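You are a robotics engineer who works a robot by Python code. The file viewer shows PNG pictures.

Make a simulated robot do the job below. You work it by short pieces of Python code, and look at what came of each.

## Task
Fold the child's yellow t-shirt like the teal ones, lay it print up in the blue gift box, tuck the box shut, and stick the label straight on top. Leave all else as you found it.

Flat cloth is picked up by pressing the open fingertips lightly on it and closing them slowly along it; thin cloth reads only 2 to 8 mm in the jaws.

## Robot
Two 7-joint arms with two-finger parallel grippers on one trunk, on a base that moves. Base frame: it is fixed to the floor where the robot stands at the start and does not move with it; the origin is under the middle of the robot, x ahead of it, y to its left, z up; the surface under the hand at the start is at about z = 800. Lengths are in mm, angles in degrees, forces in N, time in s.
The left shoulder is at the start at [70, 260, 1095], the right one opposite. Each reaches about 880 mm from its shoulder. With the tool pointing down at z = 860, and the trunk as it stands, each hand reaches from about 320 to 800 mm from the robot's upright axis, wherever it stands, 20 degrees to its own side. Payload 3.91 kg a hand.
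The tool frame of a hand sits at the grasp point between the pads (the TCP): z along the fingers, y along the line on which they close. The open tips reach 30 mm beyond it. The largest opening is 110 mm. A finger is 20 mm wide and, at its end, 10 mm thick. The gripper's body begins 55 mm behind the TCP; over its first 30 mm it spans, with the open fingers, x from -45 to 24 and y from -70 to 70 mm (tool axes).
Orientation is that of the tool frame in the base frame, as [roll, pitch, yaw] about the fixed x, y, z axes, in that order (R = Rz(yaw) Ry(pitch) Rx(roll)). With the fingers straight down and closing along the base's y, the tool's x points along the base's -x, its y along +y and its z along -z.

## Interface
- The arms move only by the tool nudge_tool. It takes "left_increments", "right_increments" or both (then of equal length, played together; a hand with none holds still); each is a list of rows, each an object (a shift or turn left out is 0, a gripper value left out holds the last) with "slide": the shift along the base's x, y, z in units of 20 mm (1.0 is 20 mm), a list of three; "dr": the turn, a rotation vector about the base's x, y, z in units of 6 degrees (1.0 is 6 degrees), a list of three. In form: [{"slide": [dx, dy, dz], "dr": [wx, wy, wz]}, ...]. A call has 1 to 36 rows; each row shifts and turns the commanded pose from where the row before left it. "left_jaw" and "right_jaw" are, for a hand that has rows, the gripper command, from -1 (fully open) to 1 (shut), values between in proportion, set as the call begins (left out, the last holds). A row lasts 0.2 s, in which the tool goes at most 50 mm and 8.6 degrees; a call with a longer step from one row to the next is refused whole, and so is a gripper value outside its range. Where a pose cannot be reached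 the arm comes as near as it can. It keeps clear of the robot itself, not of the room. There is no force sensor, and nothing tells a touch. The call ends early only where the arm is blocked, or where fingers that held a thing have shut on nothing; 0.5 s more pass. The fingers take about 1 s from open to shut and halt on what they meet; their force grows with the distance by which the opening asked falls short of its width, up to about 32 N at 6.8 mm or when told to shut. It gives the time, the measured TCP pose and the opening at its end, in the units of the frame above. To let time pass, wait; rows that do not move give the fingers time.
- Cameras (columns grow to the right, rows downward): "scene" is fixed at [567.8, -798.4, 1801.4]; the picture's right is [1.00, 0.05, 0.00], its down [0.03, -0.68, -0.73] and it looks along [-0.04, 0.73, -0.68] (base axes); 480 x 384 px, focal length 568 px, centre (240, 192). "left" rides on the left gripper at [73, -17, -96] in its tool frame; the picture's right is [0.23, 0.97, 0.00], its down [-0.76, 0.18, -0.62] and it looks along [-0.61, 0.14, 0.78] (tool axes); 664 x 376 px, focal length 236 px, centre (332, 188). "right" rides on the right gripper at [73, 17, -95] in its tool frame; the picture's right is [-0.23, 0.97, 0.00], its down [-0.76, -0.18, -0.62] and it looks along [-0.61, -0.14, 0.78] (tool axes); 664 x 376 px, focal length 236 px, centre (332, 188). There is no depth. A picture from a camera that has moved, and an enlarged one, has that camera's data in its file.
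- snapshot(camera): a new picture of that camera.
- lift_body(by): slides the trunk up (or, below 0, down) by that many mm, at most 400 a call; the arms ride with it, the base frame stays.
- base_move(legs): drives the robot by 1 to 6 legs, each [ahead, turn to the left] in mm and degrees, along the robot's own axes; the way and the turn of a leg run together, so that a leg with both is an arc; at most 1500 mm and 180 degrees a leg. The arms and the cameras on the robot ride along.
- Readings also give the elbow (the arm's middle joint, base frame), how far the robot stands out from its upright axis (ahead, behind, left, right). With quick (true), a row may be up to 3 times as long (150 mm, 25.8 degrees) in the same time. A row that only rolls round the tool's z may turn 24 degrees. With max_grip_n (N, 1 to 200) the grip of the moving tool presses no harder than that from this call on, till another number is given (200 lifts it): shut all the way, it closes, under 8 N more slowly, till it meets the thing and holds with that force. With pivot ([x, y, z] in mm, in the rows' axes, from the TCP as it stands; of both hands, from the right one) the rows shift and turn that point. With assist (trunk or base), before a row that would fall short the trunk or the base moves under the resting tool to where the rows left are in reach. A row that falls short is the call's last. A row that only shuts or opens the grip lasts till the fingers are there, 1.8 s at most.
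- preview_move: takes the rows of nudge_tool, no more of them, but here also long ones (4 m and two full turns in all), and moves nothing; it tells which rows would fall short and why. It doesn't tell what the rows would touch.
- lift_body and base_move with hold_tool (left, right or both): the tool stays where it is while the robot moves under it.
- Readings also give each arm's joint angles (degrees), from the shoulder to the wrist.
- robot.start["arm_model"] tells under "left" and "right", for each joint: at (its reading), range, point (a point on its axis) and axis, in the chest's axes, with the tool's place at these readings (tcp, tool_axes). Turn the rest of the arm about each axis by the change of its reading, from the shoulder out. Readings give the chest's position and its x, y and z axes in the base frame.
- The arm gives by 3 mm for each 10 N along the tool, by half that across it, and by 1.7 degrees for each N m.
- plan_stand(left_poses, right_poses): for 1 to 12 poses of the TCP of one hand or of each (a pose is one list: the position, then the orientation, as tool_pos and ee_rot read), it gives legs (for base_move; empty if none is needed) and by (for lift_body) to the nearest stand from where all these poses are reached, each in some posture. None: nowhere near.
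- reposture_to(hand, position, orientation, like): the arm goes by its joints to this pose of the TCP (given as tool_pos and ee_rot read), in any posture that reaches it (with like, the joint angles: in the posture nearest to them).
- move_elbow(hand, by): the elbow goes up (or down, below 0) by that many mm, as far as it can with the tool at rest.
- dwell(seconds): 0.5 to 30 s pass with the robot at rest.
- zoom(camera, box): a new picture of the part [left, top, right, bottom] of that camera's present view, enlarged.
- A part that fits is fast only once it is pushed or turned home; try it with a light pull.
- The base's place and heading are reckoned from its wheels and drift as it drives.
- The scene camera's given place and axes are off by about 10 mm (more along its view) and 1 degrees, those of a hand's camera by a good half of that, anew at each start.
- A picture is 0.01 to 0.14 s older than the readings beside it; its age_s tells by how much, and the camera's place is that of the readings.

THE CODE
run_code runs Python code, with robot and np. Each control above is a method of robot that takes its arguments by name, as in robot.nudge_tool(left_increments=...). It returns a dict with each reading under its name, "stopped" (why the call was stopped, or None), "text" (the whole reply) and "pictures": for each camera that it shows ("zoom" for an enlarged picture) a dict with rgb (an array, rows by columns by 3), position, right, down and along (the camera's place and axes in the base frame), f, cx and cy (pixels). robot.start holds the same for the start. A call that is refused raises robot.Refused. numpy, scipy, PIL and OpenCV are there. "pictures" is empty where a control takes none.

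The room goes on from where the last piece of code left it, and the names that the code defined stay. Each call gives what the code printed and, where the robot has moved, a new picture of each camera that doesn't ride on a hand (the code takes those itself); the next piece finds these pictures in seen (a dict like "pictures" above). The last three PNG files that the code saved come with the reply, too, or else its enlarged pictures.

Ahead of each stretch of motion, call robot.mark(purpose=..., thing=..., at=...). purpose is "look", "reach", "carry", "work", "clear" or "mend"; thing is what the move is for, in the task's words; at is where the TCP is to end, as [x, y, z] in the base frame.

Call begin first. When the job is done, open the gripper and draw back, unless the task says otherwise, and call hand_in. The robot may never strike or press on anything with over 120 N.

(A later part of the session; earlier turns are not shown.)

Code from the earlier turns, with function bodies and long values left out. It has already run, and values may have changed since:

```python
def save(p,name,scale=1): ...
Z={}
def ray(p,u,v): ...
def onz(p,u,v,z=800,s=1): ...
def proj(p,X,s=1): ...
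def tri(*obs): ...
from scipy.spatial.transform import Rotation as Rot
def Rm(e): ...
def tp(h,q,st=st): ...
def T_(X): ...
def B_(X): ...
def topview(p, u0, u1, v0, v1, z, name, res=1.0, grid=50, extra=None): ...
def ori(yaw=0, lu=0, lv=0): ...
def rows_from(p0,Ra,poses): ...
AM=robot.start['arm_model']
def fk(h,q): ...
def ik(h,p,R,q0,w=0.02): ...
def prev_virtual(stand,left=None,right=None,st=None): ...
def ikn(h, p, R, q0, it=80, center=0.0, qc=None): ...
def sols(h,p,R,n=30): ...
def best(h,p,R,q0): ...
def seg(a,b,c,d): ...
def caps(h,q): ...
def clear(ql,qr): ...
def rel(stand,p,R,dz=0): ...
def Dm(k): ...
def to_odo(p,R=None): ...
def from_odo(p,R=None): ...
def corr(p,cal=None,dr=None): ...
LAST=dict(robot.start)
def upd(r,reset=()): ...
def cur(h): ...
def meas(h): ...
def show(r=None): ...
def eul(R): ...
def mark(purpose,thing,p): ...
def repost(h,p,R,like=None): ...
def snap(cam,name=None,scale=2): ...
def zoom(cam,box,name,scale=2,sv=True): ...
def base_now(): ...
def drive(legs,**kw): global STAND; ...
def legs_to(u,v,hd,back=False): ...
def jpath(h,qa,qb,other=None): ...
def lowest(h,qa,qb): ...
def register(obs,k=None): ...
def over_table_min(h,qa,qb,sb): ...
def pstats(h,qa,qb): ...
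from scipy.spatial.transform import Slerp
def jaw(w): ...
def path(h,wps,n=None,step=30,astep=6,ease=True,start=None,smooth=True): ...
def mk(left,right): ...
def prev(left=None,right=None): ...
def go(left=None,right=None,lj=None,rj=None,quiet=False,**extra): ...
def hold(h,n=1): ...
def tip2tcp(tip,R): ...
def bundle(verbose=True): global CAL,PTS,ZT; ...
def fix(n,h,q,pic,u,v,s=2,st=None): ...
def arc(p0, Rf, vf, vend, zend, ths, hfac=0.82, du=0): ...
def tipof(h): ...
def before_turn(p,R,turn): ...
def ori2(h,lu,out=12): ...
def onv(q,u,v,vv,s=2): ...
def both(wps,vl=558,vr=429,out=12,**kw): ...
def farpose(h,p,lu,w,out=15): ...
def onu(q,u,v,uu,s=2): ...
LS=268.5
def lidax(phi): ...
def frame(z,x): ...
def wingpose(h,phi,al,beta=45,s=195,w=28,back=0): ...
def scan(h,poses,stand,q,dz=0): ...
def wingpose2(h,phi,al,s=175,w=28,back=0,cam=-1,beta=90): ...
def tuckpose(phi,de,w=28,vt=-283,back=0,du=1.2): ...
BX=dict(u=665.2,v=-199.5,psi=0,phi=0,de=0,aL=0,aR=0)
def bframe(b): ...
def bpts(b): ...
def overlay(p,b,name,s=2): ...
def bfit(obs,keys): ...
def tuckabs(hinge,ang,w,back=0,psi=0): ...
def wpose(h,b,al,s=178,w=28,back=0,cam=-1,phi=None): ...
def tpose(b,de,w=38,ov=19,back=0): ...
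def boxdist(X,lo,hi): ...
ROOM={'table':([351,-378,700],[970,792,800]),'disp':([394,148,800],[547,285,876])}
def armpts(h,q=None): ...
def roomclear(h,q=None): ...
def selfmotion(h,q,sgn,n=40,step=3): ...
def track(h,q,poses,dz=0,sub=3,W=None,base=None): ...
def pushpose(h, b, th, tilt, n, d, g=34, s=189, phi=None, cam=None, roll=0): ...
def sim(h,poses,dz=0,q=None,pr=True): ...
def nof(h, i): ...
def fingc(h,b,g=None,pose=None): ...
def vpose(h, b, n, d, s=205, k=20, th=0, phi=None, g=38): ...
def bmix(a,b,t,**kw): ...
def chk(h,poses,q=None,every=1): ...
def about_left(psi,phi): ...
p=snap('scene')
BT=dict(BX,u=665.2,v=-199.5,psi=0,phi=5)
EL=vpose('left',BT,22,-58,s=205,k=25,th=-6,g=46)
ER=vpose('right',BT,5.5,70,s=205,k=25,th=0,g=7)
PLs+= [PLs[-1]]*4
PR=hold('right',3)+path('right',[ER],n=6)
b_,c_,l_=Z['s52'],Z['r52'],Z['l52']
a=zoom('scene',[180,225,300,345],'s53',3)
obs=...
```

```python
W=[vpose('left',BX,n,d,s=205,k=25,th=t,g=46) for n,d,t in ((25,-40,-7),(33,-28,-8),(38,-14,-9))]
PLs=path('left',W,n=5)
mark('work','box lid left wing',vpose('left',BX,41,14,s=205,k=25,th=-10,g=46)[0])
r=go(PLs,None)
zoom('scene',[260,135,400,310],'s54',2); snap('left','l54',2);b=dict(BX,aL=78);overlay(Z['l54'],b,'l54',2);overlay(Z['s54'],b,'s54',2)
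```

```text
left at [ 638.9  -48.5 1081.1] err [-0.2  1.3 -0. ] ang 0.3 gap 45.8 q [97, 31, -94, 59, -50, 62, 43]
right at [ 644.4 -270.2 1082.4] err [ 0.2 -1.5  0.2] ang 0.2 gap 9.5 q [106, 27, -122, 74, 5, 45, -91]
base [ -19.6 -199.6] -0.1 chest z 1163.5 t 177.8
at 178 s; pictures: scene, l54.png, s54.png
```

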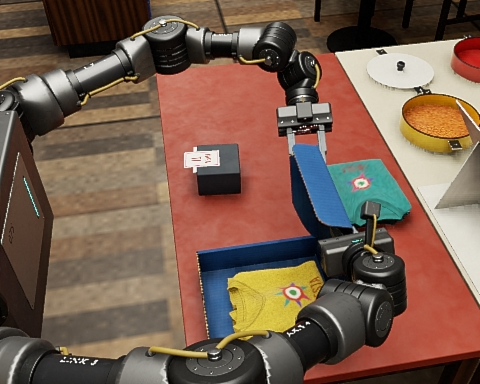

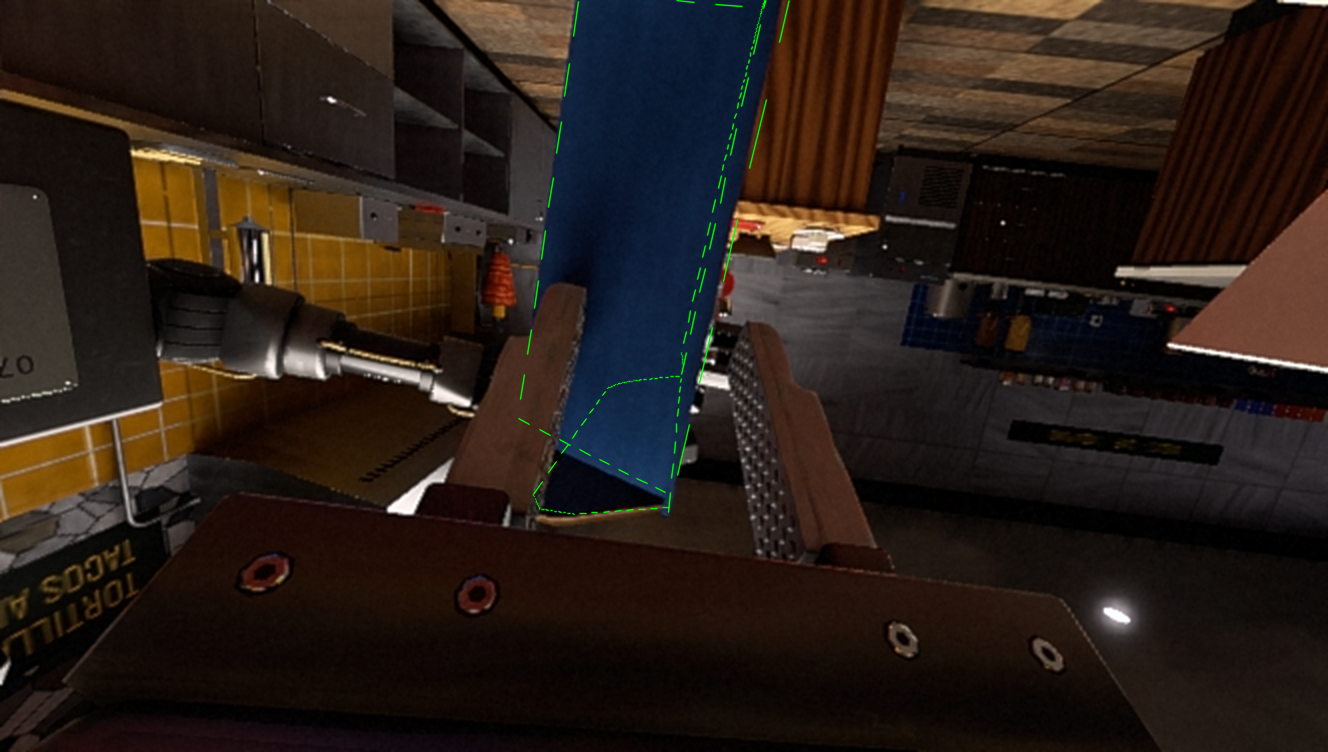

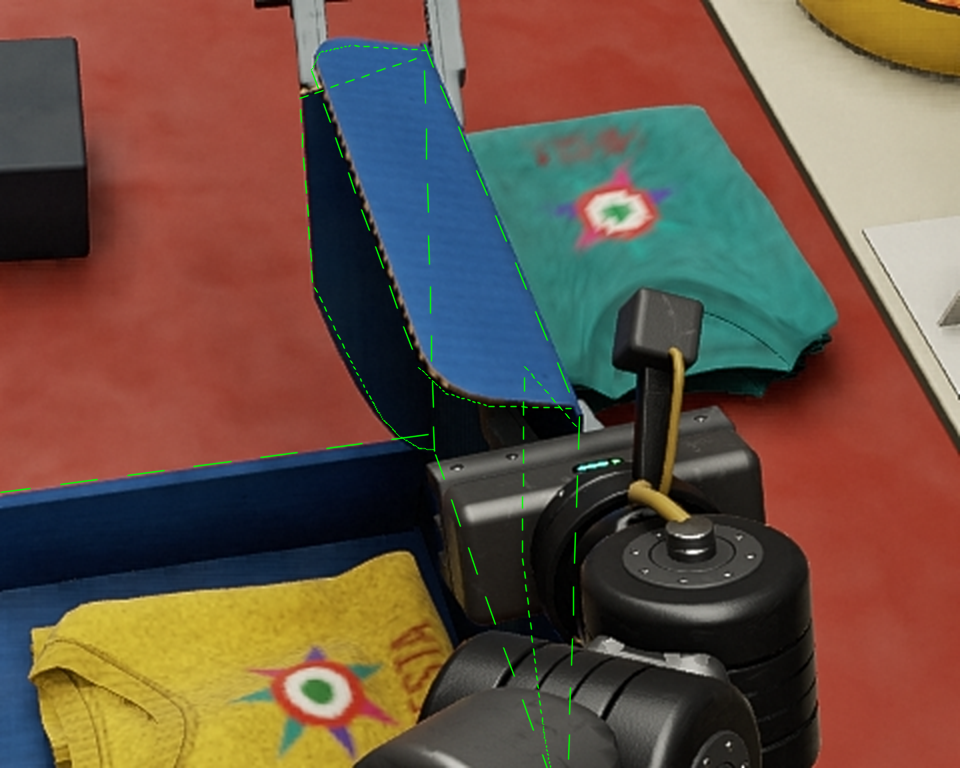

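```python
BH=dict(BX,u=668.3,v=-199.3,psi=0,phi=5.2)
def rot_h(pose,dphi,b=None):
    b=b or BH;o,R,es,en,ev=bframe(b);Rq=Rot.from_rotvec(-ev*np.radians(dphi)).as_matrix()
    return o+Rq@(pose[0]-o),Rq@pose[1]
LV=vpose('left',BH,40,12,s=205,k=25,th=-10,g=46)
print(np.round(rot_h(LV,60)[0]),np.round(vpose('left',BH,40,12,s=205,k=25,th=-10,g=46,phi=65.2)[0]))
q0={h:np.array(LAST[h+'_joint angles']) for h in ('left','right')}
dp=np.linspace(5,60,12)
for dz in (0,-70,-130):
    print('dz',dz)
    for h,P0 in (('right',cur('right')),('left',LV)):
        poses=[P0]*3+[rot_h(P0,d) for d in dp]
        qs=track(h,q0[h],poses,dz=[dz/3,2*dz/3]+[dz]*13)
        for i in (2,8,12,13,14):
            qq=qs[i];ap=[(a+[0,0,dz],c+[0,0,dz],r_) for a,c,r_ in armpts(h,qq)]
            cl={n:min(int(boxdist(a+(c-a)*np.linspace(0,1,12)[:,None],lo,hi).min()-r_) for a,c,r_ in ap[:6]) for n,(lo,hi) in ROOM.items()}
            print(h[0],i,np.round(poses[i][0]),np.round(qq).astype(int).tolist(),cl)
DL=[LV]+[rot_h(LV,d) for d in dp];DRr=[cur('right')]+[rot_h(cur('right'),d) for d in dp]
prev(DL,DRr)
```

```text
[465. -77. 945.] [465. -77. 945.]
dz 0
r 2 [ 644. -269. 1082.] [106, 27, -122, 74, 5, 45, -91] {'table': 261, 'disp': 493}
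r 8 [ 539. -269. 1041.] [110, 38, -131, 110, 12, 8, -125] {'table': 211, 'disp': 466}
r 12 [ 487. -269.  986.] [99, 41, -134, 121, 24, -7, -158] {'table': 138, 'disp': 446}
r 13 [ 477. -269.  970.] [95, 41, -134, 122, 28, -9, -168] {'table': 117, 'disp': 442}
r 14 [ 469. -269.  953.] [91, 41, -135, 122, 32, -9, -177] {'table': 96, 'disp': 438}
l 2 [ 636.  -77. 1081.] [96, 28, -92, 60, -50, 59, 45] {'table': 229, 'disp': 211}
l 8 [ 533.  -77. 1036.] [84, 49, -82, 106, -34, 22, 36] {'table': 198, 'disp': 158}
l 12 [482. -77. 979.] [73, 56, -84, 120, -21, 5, 14] {'table': 140, 'disp': 123}
l 13 [473. -77. 963.] [69, 57, -85, 122, -17, 2, 6] {'table': 120, 'disp': 112}
l 14 [465. -77. 945.] [65, 57, -86, 123, -13, 0, -2] {'table': 99, 'disp': 91}
dz -70
r 2 [ 644. -269. 1082.] [112, 27, -120, 73, 2, 49, -86] {'table': 261, 'disp': 493}
r 8 [ 539. -269. 1041.] [118, 39, -129, 111, 8, 11, -118] {'table': 211, 'disp': 466}
r 12 [ 487. -269.  986.] [110, 43, -132, 125, 17, -7, -149] {'table': 138, 'disp': 446}
r 13 [ 477. -269.  970.] [106, 43, -132, 127, 21, -10, -159] {'table': 117, 'disp': 442}
r 14 [ 469. -269.  953.] [101, 44, -132, 128, 25, -12, -169] {'table': 96, 'disp': 438}
l 2 [ 636.  -77. 1081.] [104, 27, -93, 57, -53, 63, 48] {'table': 229, 'disp': 211}
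l 8 [ 533.  -77. 1036.] [91, 49, -78, 106, -39, 25, 43] {'table': 198, 'disp': 158}
l 12 [482. -77. 979.] [81, 56, -80, 123, -27, 6, 24] {'table': 140, 'disp': 123}
l 13 [473. -77. 963.] [77, 58, -81, 125, -23, 2, 17] {'table': 120, 'disp': 112}
l 14 [465. -77. 945.] [73, 59, -81, 127, -19, -1, 9] {'table': 99, 'disp': 91}
dz -130
r 2 [ 644. -269. 1082.] [116, 26, -118, 70, 0, 53, -83] {'table': 261, 'disp': 493}
r 8 [ 539. -269. 1041.] [125, 39, -127, 110, 5, 15, -111] {'table': 211, 'disp': 466}
r 12 [ 487. -269.  986.] [119, 44, -130, 126, 12, -6, -140] {'table': 138, 'disp': 446}
r 13 [ 477. -269.  970.] [115, 44, -130, 129, 16, -10, -150] {'table': 117, 'disp': 442}
r 14 [ 469. -269.  953.] [110, 45, -131, 131, 19, -13, -160] {'table': 96, 'disp': 438}
l 2 [ 636.  -77. 1081.] [110, 24, -96, 51, -54, 69, 49] {'table': 229, 'disp': 199}
l 8 [ 533.  -77. 1036.] [97, 48, -75, 104, -43, 28, 47] {'table': 198, 'disp': 148}
l 12 [482. -77. 979.] [88, 56, -76, 123, -32, 9, 32] {'table': 140, 'disp': 123}
l 13 [473. -77. 963.] [85, 58, -77, 127, -29, 4, 26] {'table': 120, 'disp': 112}
l 14 [465. -77. 945.] [81, 59, -78, 129, -25, 0, 18] {'table': 99, 'disp': 91}
preview: right hand would fall short: row 13 (row 13: joint 3, 7 at its end (1 is at the shoulder); short by 7.0 mm and 2.0 degrees; another posture of the arm reaches the last pose; with assist the robot looks for a place from which the rows are in reach)
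at 178 s; pictures: scene
```

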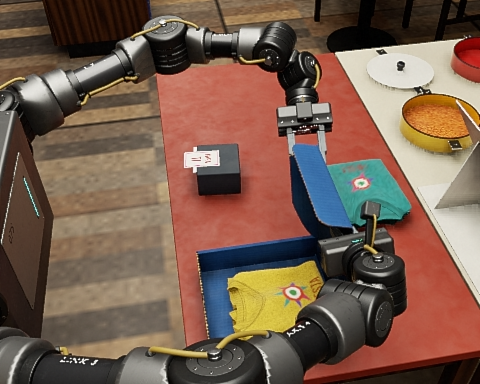

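```python
LIM=np.array(AM['left']['range'])
def tuckV(b,phi,sB,nB=35,vc=0,gam=30,ds=32,lift=0):
    b=dict(b,phi=phi);o,R,es,en,ev=bframe(b)
    AB=ds*es+(nB+1.5)*en;g=np.linalg.norm(AB);y=AB/g;diag=np.cross(ev,y);diag*=np.sign(diag@en)
    G=np.radians(gam);z=diag*np.cos(G)-ev*np.sin(G);x=diag*np.sin(G)+ev*np.cos(G)
    Bc=o+sB*es+(nB-lift)*en+vc*ev
    return Bc-y*g/2-x*10*np.sign(gam)-z*30,frame(z,x)
def simz(h,q,poses,dz,idx=None,lab=''):
    qs=track(h,q,poses,dz=dz);b=base_now();Rs=Rot.from_euler('z',b[2],degrees=True).as_matrix();cz=LAST['chest position'][2]-1094.6
    for i in (idx if idx is not None else range(len(qs))):
        qq=qs[i];ap=[(a+[0,0,dz],c+[0,0,dz],r_) for a,c,r_ in armpts(h,qq)]
        cl={n:min(int(boxdist(a+(c-a)*np.linspace(0,1,12)[:,None],lo,hi).min()-r_) for a,c,r_ in ap[:6]) for n,(lo,hi) in ROOM.items()}
        e=np.linalg.norm(fk(h,qq)[0]-rel(b,poses[i][0],poses[i][1],dz+cz)[0])
        el=Rs@fk(h,qq)[2][3]+[b[0],b[1],LAST['chest position'][2]+dz]
        print(lab,h[0],i,np.round(poses[i][0]).astype(int).tolist(),np.round(qq).astype(int).tolist(),'mar %d'%np.minimum(qq-LIM[:,0],LIM[:,1]-qq).min(),'e%.0f'%e,'el',np.round(el).astype(int).tolist(),cl)
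    return qs
dp=np.linspace(5,63,13)
for dz in (-130,):
    QE={}
    for h,P0 in (('right',cur('right')),('left',LV)):
        q=track(h,q0[h],[P0]*3,dz=[dz/3,2*dz/3,dz])[-1]
        QE[h]=simz(h,q,[rot_h(P0,d) for d in dp],dz,[12])[-1]
    Ls=rot_h(LV,63)
    for gam in (15,30):
        w=[(Ls[0]+[-10,45,20],Ls[1]),(tuckV(BH,68,290,gam=gam,lift=25)[0]+[0,40,10],None),tuckV(BH,68,287,gam=gam)]
        w[1]=(w[1][0],Slerp([0,1],Rot.from_matrix([Ls[1],w[2][1]]))(.8).as_matrix())
        ps=path('left',w,start=Ls)+[tuckV(BH,f,s_,gam=gam) for f,s_ in ((70,270),(74,257),(80,257),(82,280),(90,282))]
        simz('left',QE['left'],ps,dz,[4,len(ps)-6,len(ps)-3,len(ps)-1],'gam%d'%gam)
    Rs_=rot_h(cur('right'),63)
    for name,R_b in (('near,lean r30',frame(np.array([0,.5,-.866]),np.array([-1.,0,0]))),('near,lean r20 f10',frame(np.array([.17,.34,-.92]),np.array([-.985,0,-.18]))),('far',frame(np.array([.3,0,-.954]),np.array([.954,0,.3])))):
        Rmid=Slerp([0,1],Rot.from_matrix([Rs_[1],R_b]))(.5).as_matrix()
        w=[(Rs_[0]-Rs_[1][:,2]*90,Rs_[1]),(np.array([600,-370,990.]),Rmid),(np.array([700,-230,920.]),R_b),(np.array([682,-220,870.]),R_b)]
        ps=path('right',w,start=Rs_,astep=8)
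        simz('right',QE['right'],ps,dz,[2,len(ps)//2,len(ps)-4,len(ps)-1],name)
```

```text
 r 12 [464, -269, 942] [107, 45, -131, 131, 22, -14, -166] mar 5 e0 el [325, -713, 1099] {'table': 83, 'disp': 436}
 l 12 [461, -77, 935] [78, 59, -78, 130, -23, -2, 14] mar 13 e0 el [267, 370, 996] {'table': 86, 'disp': 78}
gam15 l 4 [434, -54, 981] [95, 60, -76, 140, -43, -8, 45] mar 4 e0 el [263, 374, 1061] {'table': 149, 'disp': 123}
gam15 l 12 [397, -201, 980] [126, 8, -88, 129, -74, 1, 122] mar 9 e0 el [357, 85, 1257] {'table': 190, 'disp': 273}
gam15 l 15 [408, -201, 915] [122, 0, -98, 136, -79, -21, 134] mar 5 e0 el [375, 28, 1228] {'table': 113, 'disp': 245}
gam15 l 17 [379, -201, 870] [124, -22, -112, 146, -90, -36, 170] mar -6 e0 el [340, -110, 1212] {'table': 66, 'disp': 238}
gam30 l 4 [433, -56, 983] [93, 61, -75, 139, -40, -5, 44] mar 5 e0 el [259, 377, 1054] {'table': 149, 'disp': 120}
gam30 l 11 [397, -193, 979] [119, 20, -85, 135, -66, -8, 115] mar 8 e0 el [371, 159, 1212] {'table': 183, 'disp': 240}
gam30 l 14 [409, -193, 915] [112, 14, -94, 142, -71, -33, 118] mar 2 e0 el [398, 119, 1174] {'table': 106, 'disp': 213}
gam30 l 16 [379, -193, 869] [122, -18, -122, 151, -87, -60, 171] mar -7 e0 el [356, -84, 1207] {'table': 60, 'disp': 208}
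near,lean r30 r 2 [431, -341, 953] [114, 60, -135, 137, 17, -5, -168] mar 3 e0 el [247, -778, 1097] {'table': 97, 'disp': 509}
near,lean r30 r 9 [614, -366, 989] [124, 35, -136, 86, -2, 43, -166] mar 6 e0 el [329, -660, 1195] {'table': 178, 'disp': 542}
near,lean r30 r 14 [699, -236, 929] [111, 0, -144, 44, -5, 64, -171] mar 0 e0 el [411, -444, 1148] {'table': 135, 'disp': 406}
near,lean r30 r 17 [682, -220, 870] [110, -1, -145, 51, -5, 56, -172] mar 0 e0 el [415, -437, 1136] {'table': 80, 'disp': 367}
near,lean r20 f10 r 2 [431, -341, 953] [114, 60, -135, 137, 17, -5, -168] mar 3 e0 el [247, -778, 1097] {'table': 97, 'disp': 509}
near,lean r20 f10 r 9 [614, -366, 989] [128, 34, -138, 90, -7, 37, -170] mar 2 e0 el [322, -653, 1216] {'table': 184, 'disp': 538}
near,lean r20 f10 r 14 [699, -236, 929] [118, -2, -147, 55, -13, 50, -177] mar -5 e0 el [395, -428, 1189] {'table': 142, 'disp': 388}
near,lean r20 f10 r 17 [682, -220, 870] [116, -4, -148, 61, -14, 42, -177] mar -5 e0 el [400, -416, 1174] {'table': 84, 'disp': 349}
far r 2 [432, -340, 953] [114, 60, -135, 137, 17, -5, -168] mar 3 e0 el [248, -778, 1097] {'table': 97, 'disp': 508}
far r 11 [599, -370, 990] [136, 33, -138, 118, -19, -21, -72] mar 8 e0 el [294, -652, 1252] {'table': 178, 'disp': 505}
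far r 19 [700, -234, 926] [117, -13, -138, 47, -54, 37, -23] mar 9 e0 el [386, -357, 1178] {'table': 142, 'disp': 350}
far r 22 [682, -220, 870] [113, -13, -135, 51, -54, 31, -18] mar 10 e0 el [395, -356, 1153] {'table': 86, 'disp': 319}
at 178 s; pictures: none, as the robot has not moved
```

```python
def nullscan(h,q,n=8,st=6):
    out=[];p0,R0_,_,_=fk(h,q)
    for sgn in (-1,1):
        qq=np.array(q,float);prevn=None;L=[]
        for i in range(n*4):
            pp,RR,pts,axs=fk(h,qq);J=np.vstack([np.cross(axs,pp-pts).T,axs.T*200]);nv=np.linalg.svd(J)[2][-1]
            if prevn is None: nv=nv*sgn*np.sign(nv[0])
            elif nv@prevn<0: nv=-nv
            prevn=nv;qq=qq+nv*st/4
            for k in range(3):
                pp,RR,pts,axs=fk(h,qq);J=np.vstack([np.cross(axs,pp-pts).T,axs.T*200]);e=np.r_[p0-pp,Rot.from_matrix(R0_@RR.T).as_rotvec()*200];qq=qq+np.degrees(np.linalg.pinv(J)@e)
            if i%4==3: L.append(qq.copy())
        out=L[::-1]+[np.array(q,float)] if sgn<0 else out+L
    return out
qe=track('right',q0['right'],[rot_h(cur('right'),d) for d in dp])[-1]
for qq in nullscan('right',qe,6,14): print(np.round(qq).astype(int).tolist(),'elbow z',round(fk('right',qq)[2][3][2]+1163.5),'mar',round(np.minimum(qq-LIM[:,0],LIM[:,1]-qq).min()))
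```

```text
[49, 48, -74, 122, -7, -8, -189] elbow z 992 mar -17
[56, 49, -84, 122, 0, -8, -188] elbow z 1016 mar -16
[63, 49, -95, 122, 6, -8, -187] elbow z 1039 mar -15
[70, 49, -105, 122, 13, -8, -186] elbow z 1062 mar -14
[76, 47, -115, 122, 20, -8, -185] elbow z 1085 mar -13
[82, 45, -125, 122, 27, -8, -184] elbow z 1108 mar -12
[88, 41, -135, 122, 35, -9, -183] elbow z 1131 mar -11
[93, 37, -144, 122, 43, -10, -182] elbow z 1152 mar -10
[96, 32, -153, 121, 51, -10, -180] elbow z 1172 mar -8
[99, 26, -161, 121, 60, -12, -179] elbow z 1189 mar -14
[101, 20, -169, 121, 70, -13, -178] elbow z 1201 mar -22
[102, 14, -177, 120, 79, -14, -177] elbow z 1207 mar -30
[102, 7, -185, 120, 89, -16, -176] elbow z 1208 mar -38
at 178 s; pictures: none, as the robot has not moved
```

```python
for dz in (-130,):
    for h,P0 in (('right',cur('right')),('left',LV)):
        q=track(h,q0[h],[P0]*3,dz=[dz/3,2*dz/3,dz])[-1]
        QE[h]=simz(h,q,[rot_h(P0,d) for d in dp],dz,[12])[-1]
    Ls=rot_h(LV,63)
    for gam in (1,20,35):
        E0=tuckV(BH,68,287,gam=gam,ds=71)
        w=[(Ls[0]+[-5,45,20],Ls[1]),(E0[0]+[-15,50,35],Slerp([0,1],Rot.from_matrix([Ls[1],E0[1]]))(.75).as_matrix()),E0]
        ps=path('left',w,start=Ls)+[tuckV(BH,f,s_,gam=gam,ds=71) for f,s_ in ((70,270),(74,257),(80,257),(82,280),(90,282))]
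        simz('left',QE['left'],ps,dz,[4,len(ps)-6,len(ps)-3,len(ps)-1],'gam%d'%gam)
```

```text
r 12 [464, -269, 942] [107, 45, -131, 131, 22, -14, -166] mar 5 e0 el [325, -713, 1099] {'table': 83, 'disp': 436}
 l 12 [461, -77, 935] [78, 59, -78, 130, -23, -2, 14] mar 13 e0 el [267, 370, 996] {'table': 86, 'disp': 78}
gam1 l 4 [445, -44, 974] [94, 62, -76, 136, -42, -2, 38] mar 8 e0 el [257, 378, 1054] {'table': 143, 'disp': 114}
gam1 l 16 [426, -209, 974] [123, 1, -92, 100, -82, 27, 101] mar 2 e0 el [368, 36, 1240] {'table': 193, 'disp': 269}
gam1 l 19 [438, -209, 916] [119, 0, -96, 110, -79, 9, 111] mar 4 e0 el [383, 27, 1214] {'table': 133, 'disp': 256}
gam1 l 21 [408, -209, 876] [118, -6, -99, 123, -81, -5, 129] mar 2 e0 el [383, -12, 1203] {'table': 87, 'disp': 258}
gam20 l 4 [443, -47, 978] [93, 61, -76, 135, -41, 0, 41] mar 8 e0 el [257, 378, 1054] {'table': 147, 'disp': 114}
gam20 l 14 [426, -198, 976] [116, 16, -86, 112, -70, 19, 105] mar 13 e0 el [384, 131, 1201] {'table': 191, 'disp': 232}
gam20 l 17 [438, -198, 918] [112, 14, -91, 121, -69, -1, 107] mar 15 e0 el [397, 124, 1174] {'table': 130, 'disp': 213}
gam20 l 19 [407, -198, 877] [111, 9, -95, 133, -72, -20, 121] mar 10 e0 el [406, 87, 1166] {'table': 85, 'disp': 211}
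gam35 l 4 [441, -48, 979] [92, 62, -75, 134, -38, 2, 41] mar 9 e0 el [255, 380, 1049] {'table': 147, 'disp': 111}
gam35 l 13 [426, -190, 974] [109, 26, -82, 119, -60, 13, 103] mar 23 e0 el [384, 197, 1153] {'table': 181, 'disp': 199}
gam35 l 16 [438, -190, 916] [104, 26, -87, 126, -59, -7, 97] mar 18 e0 el [395, 196, 1120] {'table': 121, 'disp': 171}
gam35 l 18 [408, -190, 876] [101, 23, -91, 137, -61, -27, 102] mar 7 e0 el [406, 176, 1099] {'table': 76, 'disp': 152}
at 178 s; pictures: none, as the robot has not moved
```

```python
mark('work','box lid',rot_h(cur('right'),63)[0])
r=robot.lift_body(by=-130,hold_tool='both');upd(r);print(r['stopped']);show(r)
RP0=cur('right')
PLs=path('left',[vpose('left',BH,38,0,s=205,k=25,th=-10,g=46),LV],n=3,ease=False)+[rot_h(LV,d) for d in (2.5,7,12,17,21)]
PR=[RP0]*3+[rot_h(RP0,d) for d in (2.5,7,12,17,21)]
prev(PLs+[rot_h(LV,d) for d in np.arange(28,64,5)],PR+[rot_h(RP0,d) for d in np.arange(28,64,5)])
```

```text
None
left at [ 638.6  -49.  1081. ] err [-0.5  0.8 -0.1] ang 0.3 gap 45.6 q [111, 27, -99, 51, -54, 72, 48]
right at [ 644.  -269.4 1082.3] err [-0.3 -0.7  0.1] ang 0.4 gap 9.5 q [116, 26, -118, 70, 0, 53, -83]
base [ -19.6 -199.6] -0.1 chest z 1035.2 t 180.3
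preview: every row is in reach
at 180 s; pictures: scene
```

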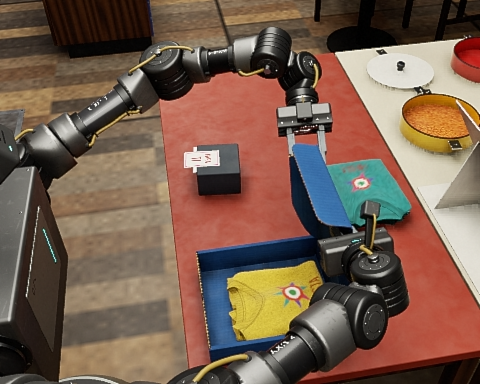

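```python
r=go(PLs,PR)
b=dict(BH,phi=26.2,aL=108,aR=172)
zoom('scene',[230,150,390,330],'s55',3); snap('left','l55',2);snap('right','r55',2);overlay(Z['l55'],b,'l55',2);overlay(Z['s55'],b,'s55',3)
```

```text
left at [ 559.8  -76.  1055.8] err [-1.   0.5  0.6] ang 0.1 gap 45.8 q [100, 43, -76, 92, -48, 38, 50]
right at [ 567.6 -269.3 1059.9] err [-0.6 -0.6  0.7] ang 0.5 gap 9.5 q [124, 36, -124, 100, 2, 25, -101]
base [ -19.6 -199.6] -0.1 chest z 1035.4 t 182.3
at 182 s; pictures: scene, r55.png, l55.png, s55.png
```

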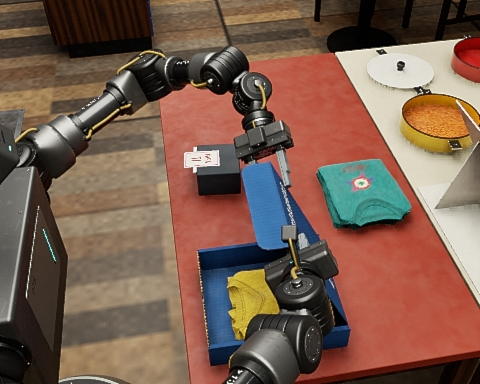

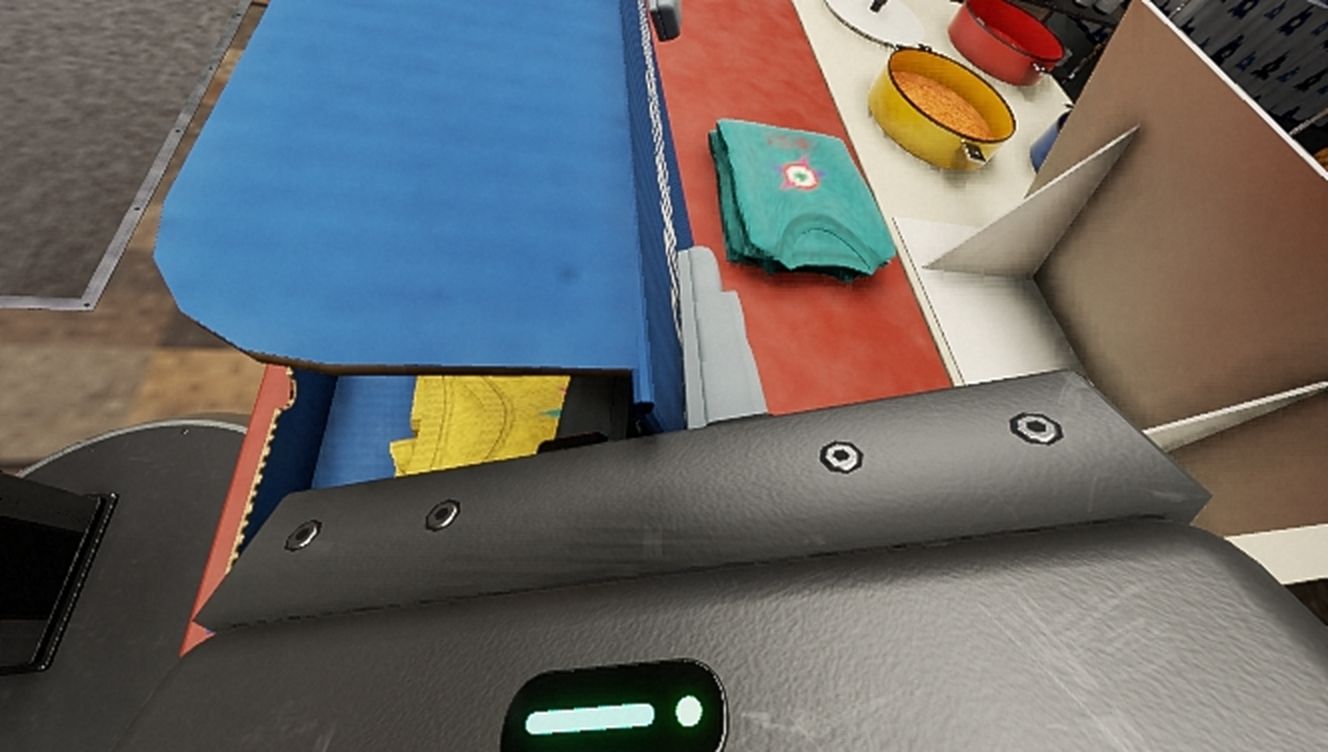

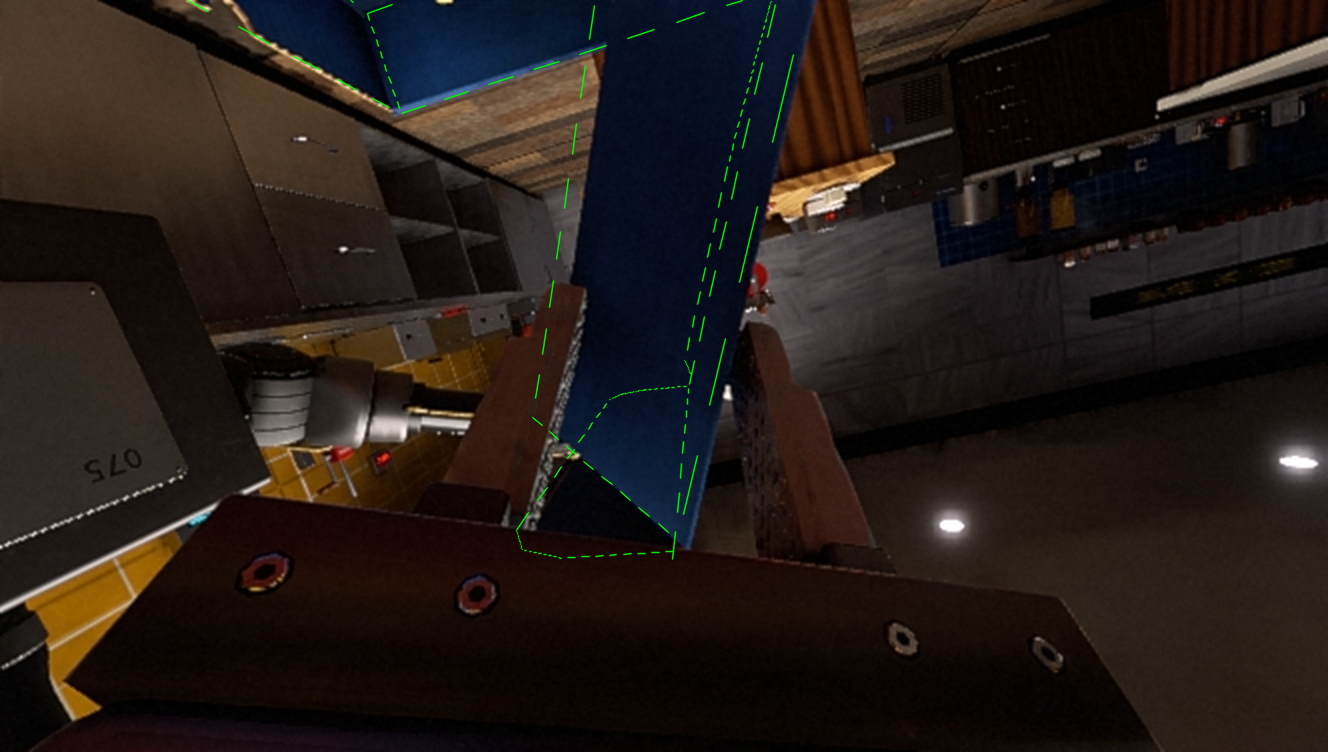

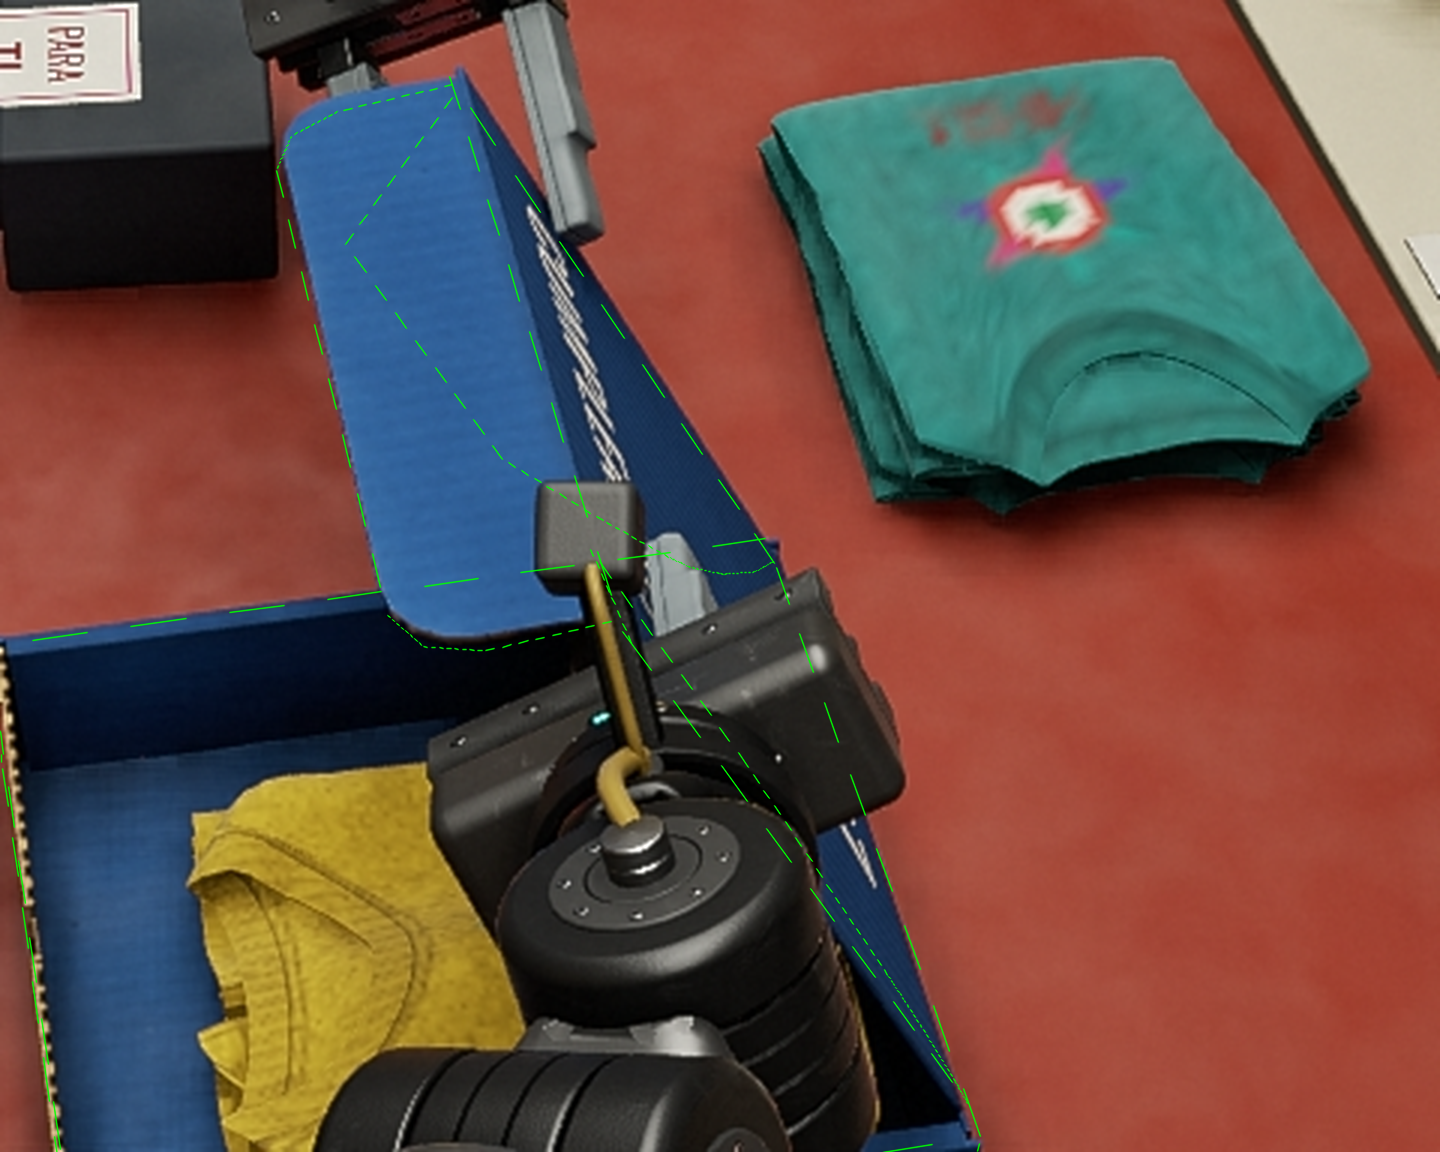

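```python
ds_=[25,30,36,42,48,54,59,62,63.5]
r=go([rot_h(LV,d) for d in ds_],[rot_h(RP0,d) for d in ds_])
b=dict(BH,phi=68.7,aL=112,aR=172)
zoom('scene',[180,200,370,384],'s56',3); snap('left','l56',2);snap('right','r56',2);overlay(Z['l56'],b,'l56',2);overlay(Z['r56'],b,'r56',2);overlay(Z['s56'],b,'s56',3)
```

```text
left at [460.4 -75.8 932.2] err [-0.5  0.7 -0.6] ang 0.2 gap 45.8 q [78, 60, -79, 131, -22, -2, 12]
right at [ 463.7 -269.5  941.5] err [ 0.  -0.8  0.9] ang 0.3 gap 9.5 q [102, 48, -122, 132, 16, -14, -167]
base [ -19.6 -199.6] -0.1 chest z 1034.3 t 184.6
at 185 s; pictures: scene, l56.png, r56.png, s56.png
```

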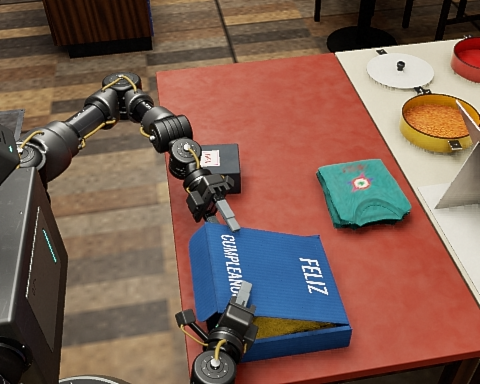

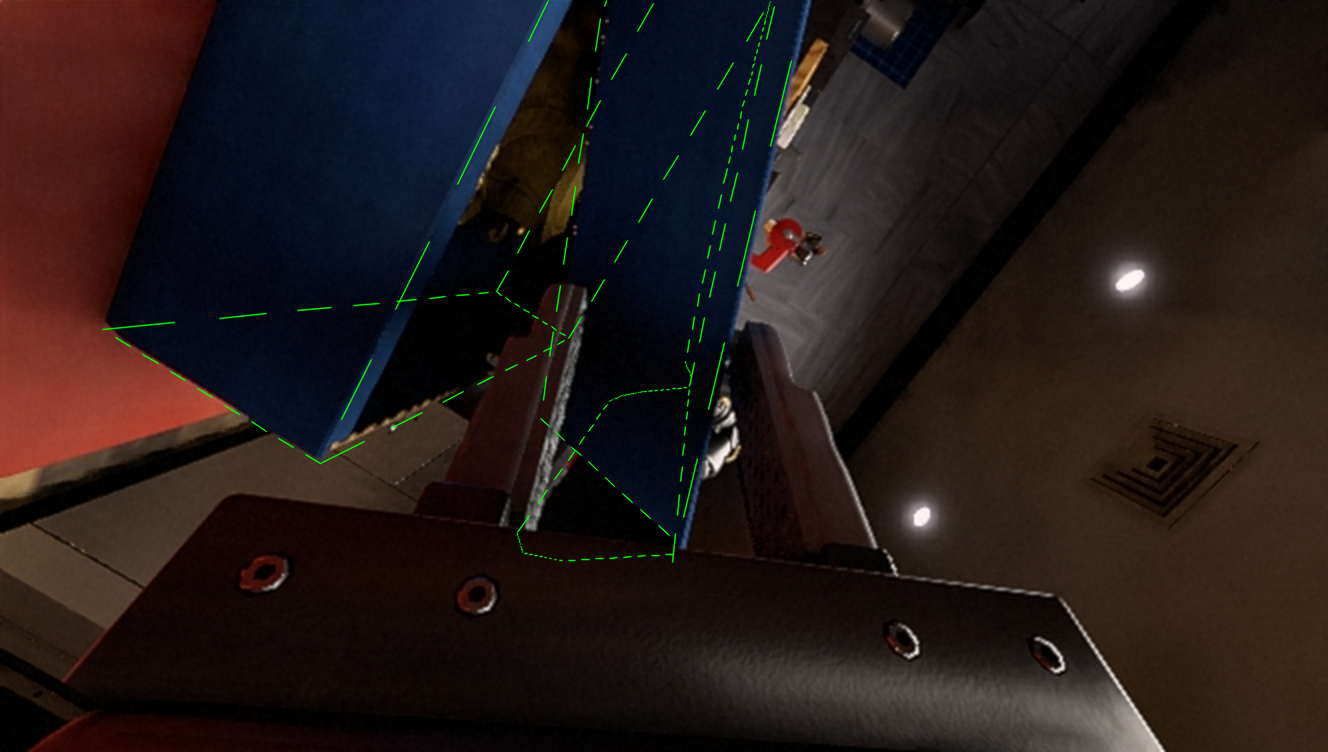

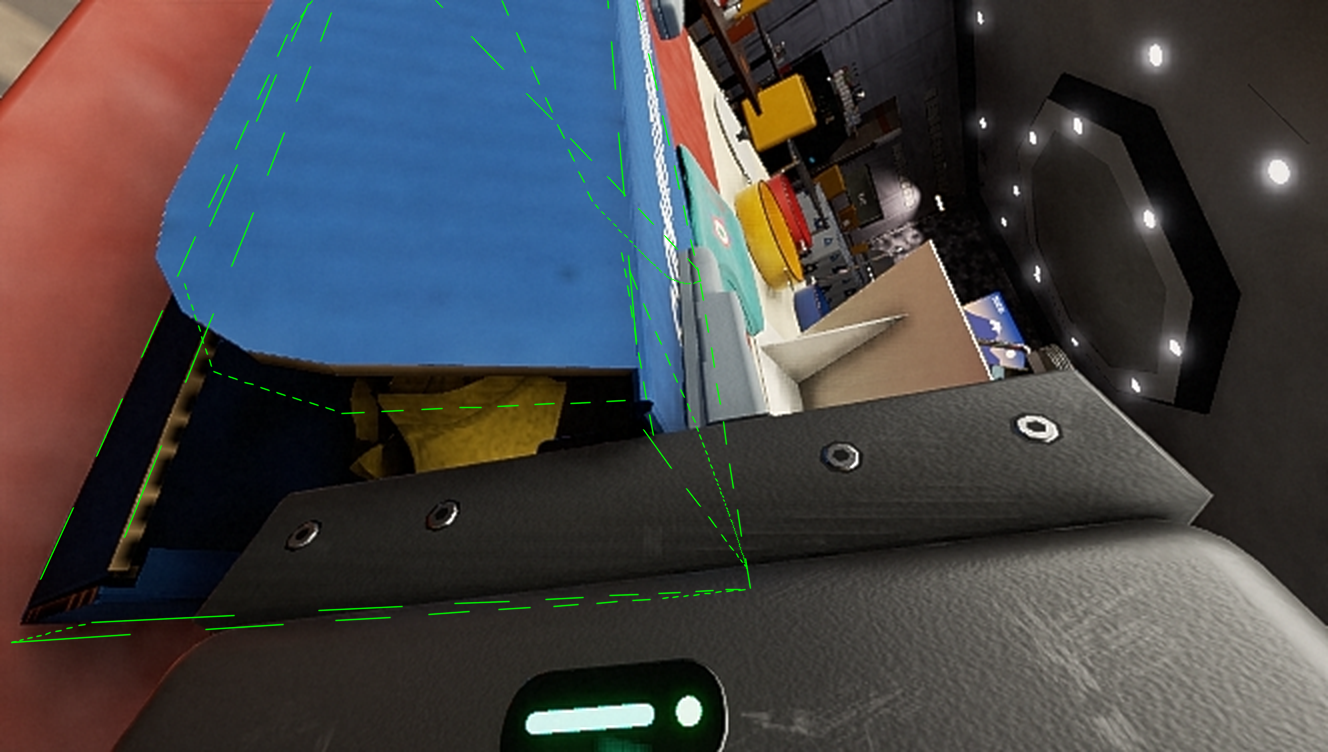

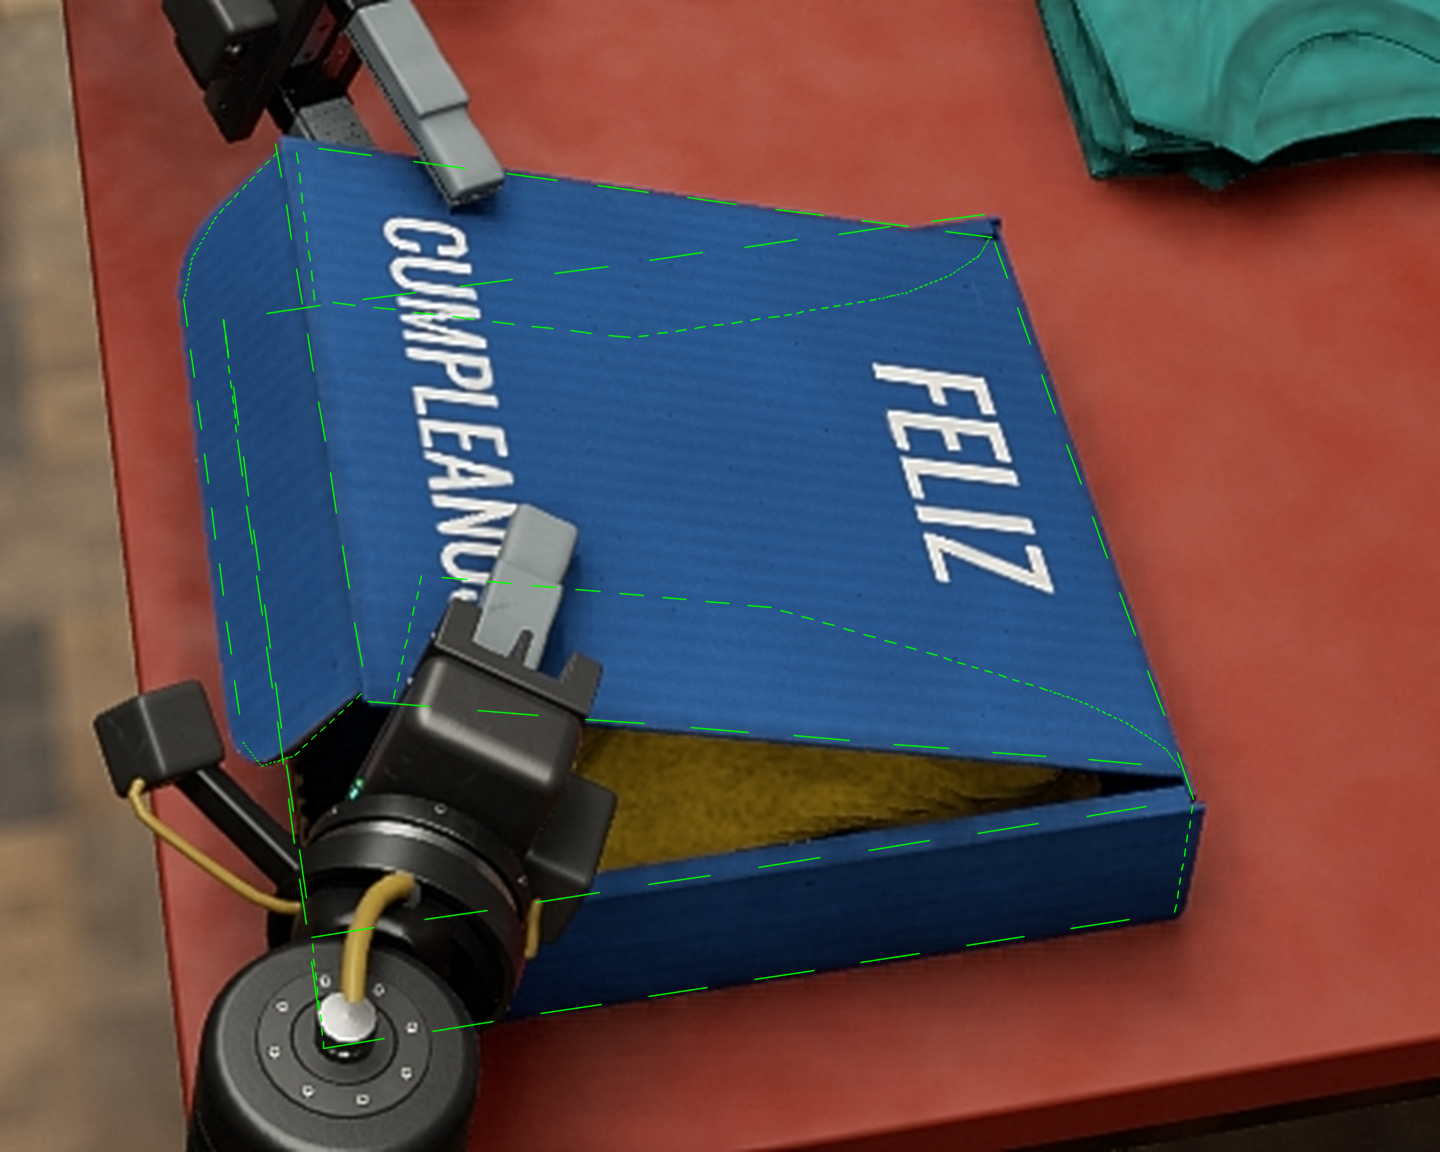

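```python
def boxpts(lo,hi,st=6):
    ax=[np.linspace(a,b,max(2,int(np.ceil((b-a)/st))+1)) for a,b in zip(lo,hi)]
    G=np.stack(np.meshgrid(*ax,indexing='ij'),-1).reshape(-1,3)
    return G[np.any((G==lo)|(G==hi),axis=1)]
def grip_parts(h,g):
    P={}
    for n,sy in (('f+',1),('f-',-1)):
        a=np.vstack([boxpts([-10,g/2,8],[10,g/2+10,30],4),boxpts([-10,g/2,-55],[10,g/2+17,8],5)]);a[:,1]*=sy;P[n]=a
    P['body']=boxpts([-45,-70,-112],[24,70,-55],8);cy=-17 if h=='left' else 17
    P['cam']=boxpts([58,cy-22,-128],[104,cy+22,-84],8)
    t=np.linspace(0,2*np.pi,16,endpoint=False);P['wrist']=np.array([[46*np.cos(a),46*np.sin(a),z] for a in t for z in np.arange(-235,-110,15)])
    return P
def plates(b):
    o,R,es,en,ev=bframe(b);eu=R@[1.,0,0];up=np.array([0,0,1.]);d=np.radians(b['de']);ef=np.cos(d)*es+np.sin(d)*en
    Pl={'lid':(o,np.c_[es,ev,en],[0,-112,-1.5],[270,112,1.5]),'flap':(o+LS*es,np.c_[ef,ev,np.cross(ef,ev)],[0,-107,-1.5],[57,107,1.5]),
        'front':(o,R,[-273.4,-124,-65.5],[-270.4,124,0]),'back':(o,R,[-1.5,-124,-65.5],[1.5,124,0]),'sideL':(o,R,[-273.4,116,-65.5],[1.5,124,0]),'sideR':(o,R,[-273.4,-124,-65.5],[1.5,-116,0]),
        'table':(np.zeros(3),np.eye(3),[351,-378,700],[970,792,800]),'disp':(np.zeros(3),np.eye(3),[394,148,800],[547,285,876]),'teal':(np.zeros(3),np.eye(3),[738,-47,800],[924,192,837])}
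    return Pl
def sdist(X,pl):
    o,R,lo,hi=pl;Y=(X-o)@R;c=(np.array(lo)+hi)/2;e=(np.array(hi)-lo)/2;q=np.abs(Y-c)-e
    return np.linalg.norm(np.maximum(q,0),axis=1)+np.minimum(q.max(1),0)
from scipy.spatial import cKDTree
def gclear(h,pose,g,b,other=None,thr=15,extra=None):
    out=[];Pl=plates(b);Pl.update(extra or {})
    T_o=None
    if other: T_o=cKDTree(np.vstack([other[1][0]+a@other[1][1].T for a in grip_parts(other[0],other[2]).values()]))
    for n,a in grip_parts(h,g).items():
        X=pose[0]+a@pose[1].T
        for k,pl in Pl.items():
            d=sdist(X,pl).min()
            if d<thr: out.append('%s/%s %.0f'%(n,k,d))
        if T_o is not None:
            d=T_o.query(X)[0].min()
            if d<thr+15: out.append('%s/other %.0f'%(n,d))
    return out
BH.update(de=68);bN=dict(BH,phi=68.3)
Ls=cur('left');E0=tuckV(BH,68.3,292,vc=8,gam=25,ds=71,lift=1.0)
sl=Slerp([0,1],Rot.from_matrix([Ls[1],E0[1]]))
w=[(Ls[0]+[-3,38,22],Ls[1]),(Ls[0]+[-14,38,72],sl(.3).as_matrix()),(E0[0]+[-8,55,50],sl(.7).as_matrix()),(E0[0]+[-9,6,20],E0[1]),E0]
PLs=path('left',w,step=28,astep=8)
for i,p in enumerate([Ls]+PLs): print(i,np.round(p[0]),gclear('left',p,80,bN,('right',cur('right'),10)))
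qs=simz('left',LAST['left_joint angles'],PLs,0,range(0,len(PLs),3));print(len(PLs),[round(clear(q,LAST['right_joint angles'])) for q in qs]);prev(PLs,None)
```

```text
0 [461. -77. 933.] ['f-/sideL 12']
1 [460. -55. 941.] []
2 [458. -39. 952.] []
3 [456. -39. 968.] []
4 [452. -39. 988.] []
5 [ 447.  -39. 1004.] []
6 [ 439.  -50. 1013.] []
7 [ 426.  -80. 1021.] ['f-/lid 12', 'f-/flap 14']
8 [ 416. -114. 1026.] []
9 [ 413. -139. 1026.] []
10 [ 412. -159. 1019.] []
11 [ 412. -174. 1007.] []
12 [ 413. -183.  994.] ['f+/lid 14']
13 [ 421. -188.  977.] ['f+/lid 1', 'f+/other 28', 'f-/flap 8']
 l 0 [460, -55, 941] [79, 63, -78, 130, -22, 2, 13] mar 13 e0 el [247, 383, 1003] {'table': 93, 'disp': 76}
 l 3 [452, -39, 988] [92, 63, -75, 132, -38, 4, 36] mar 11 e0 el [249, 384, 1051] {'table': 153, 'disp': 116}
 l 6 [426, -80, 1021] [110, 48, -76, 134, -58, 7, 75] mar 10 e0 el [305, 323, 1136] {'table': 214, 'disp': 179}
 l 9 [412, -159, 1019] [117, 28, -79, 124, -66, 15, 100] mar 17 e0 el [358, 210, 1199] {'table': 228, 'disp': 236}
 l 12 [421, -188, 977] [114, 20, -84, 117, -68, 16, 105] mar 16 e0 el [383, 162, 1186] {'table': 190, 'disp': 222}
13 [132, 147, 150, 154, 159, 152, 130, 107, 90, 73, 58, 48, 33]
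preview: every row is in reach
at 185 s; pictures: scene
```

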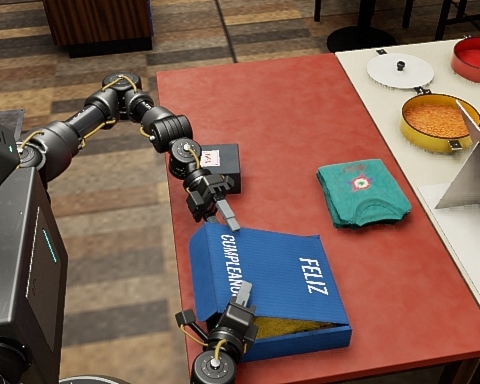

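```python
mark('reach','box tuck flap',E0[0])
r=go(PLs,None,80,None)
zoom('scene',[170,200,360,384],'s57',3); snap('left','l57',2);snap('right','r57',2);overlay(Z['l57'],bN,'l57o',2)
```

```text
left at [ 420.2 -188.2  976.4] err [-0.9 -0.5 -0.6] ang 0.1 gap 79.8 q [114, 21, -84, 117, -67, 17, 106]
right at [ 463.3 -268.7  941. ] err [-0.3 -0.   0.4] ang 0.2 gap 9.5 q [102, 48, -122, 132, 16, -14, -167]
base [ -19.6 -199.6] -0.1 chest z 1032.6 t 187.6
at 188 s; pictures: scene, l57.png, r57.png, l57o.png
```

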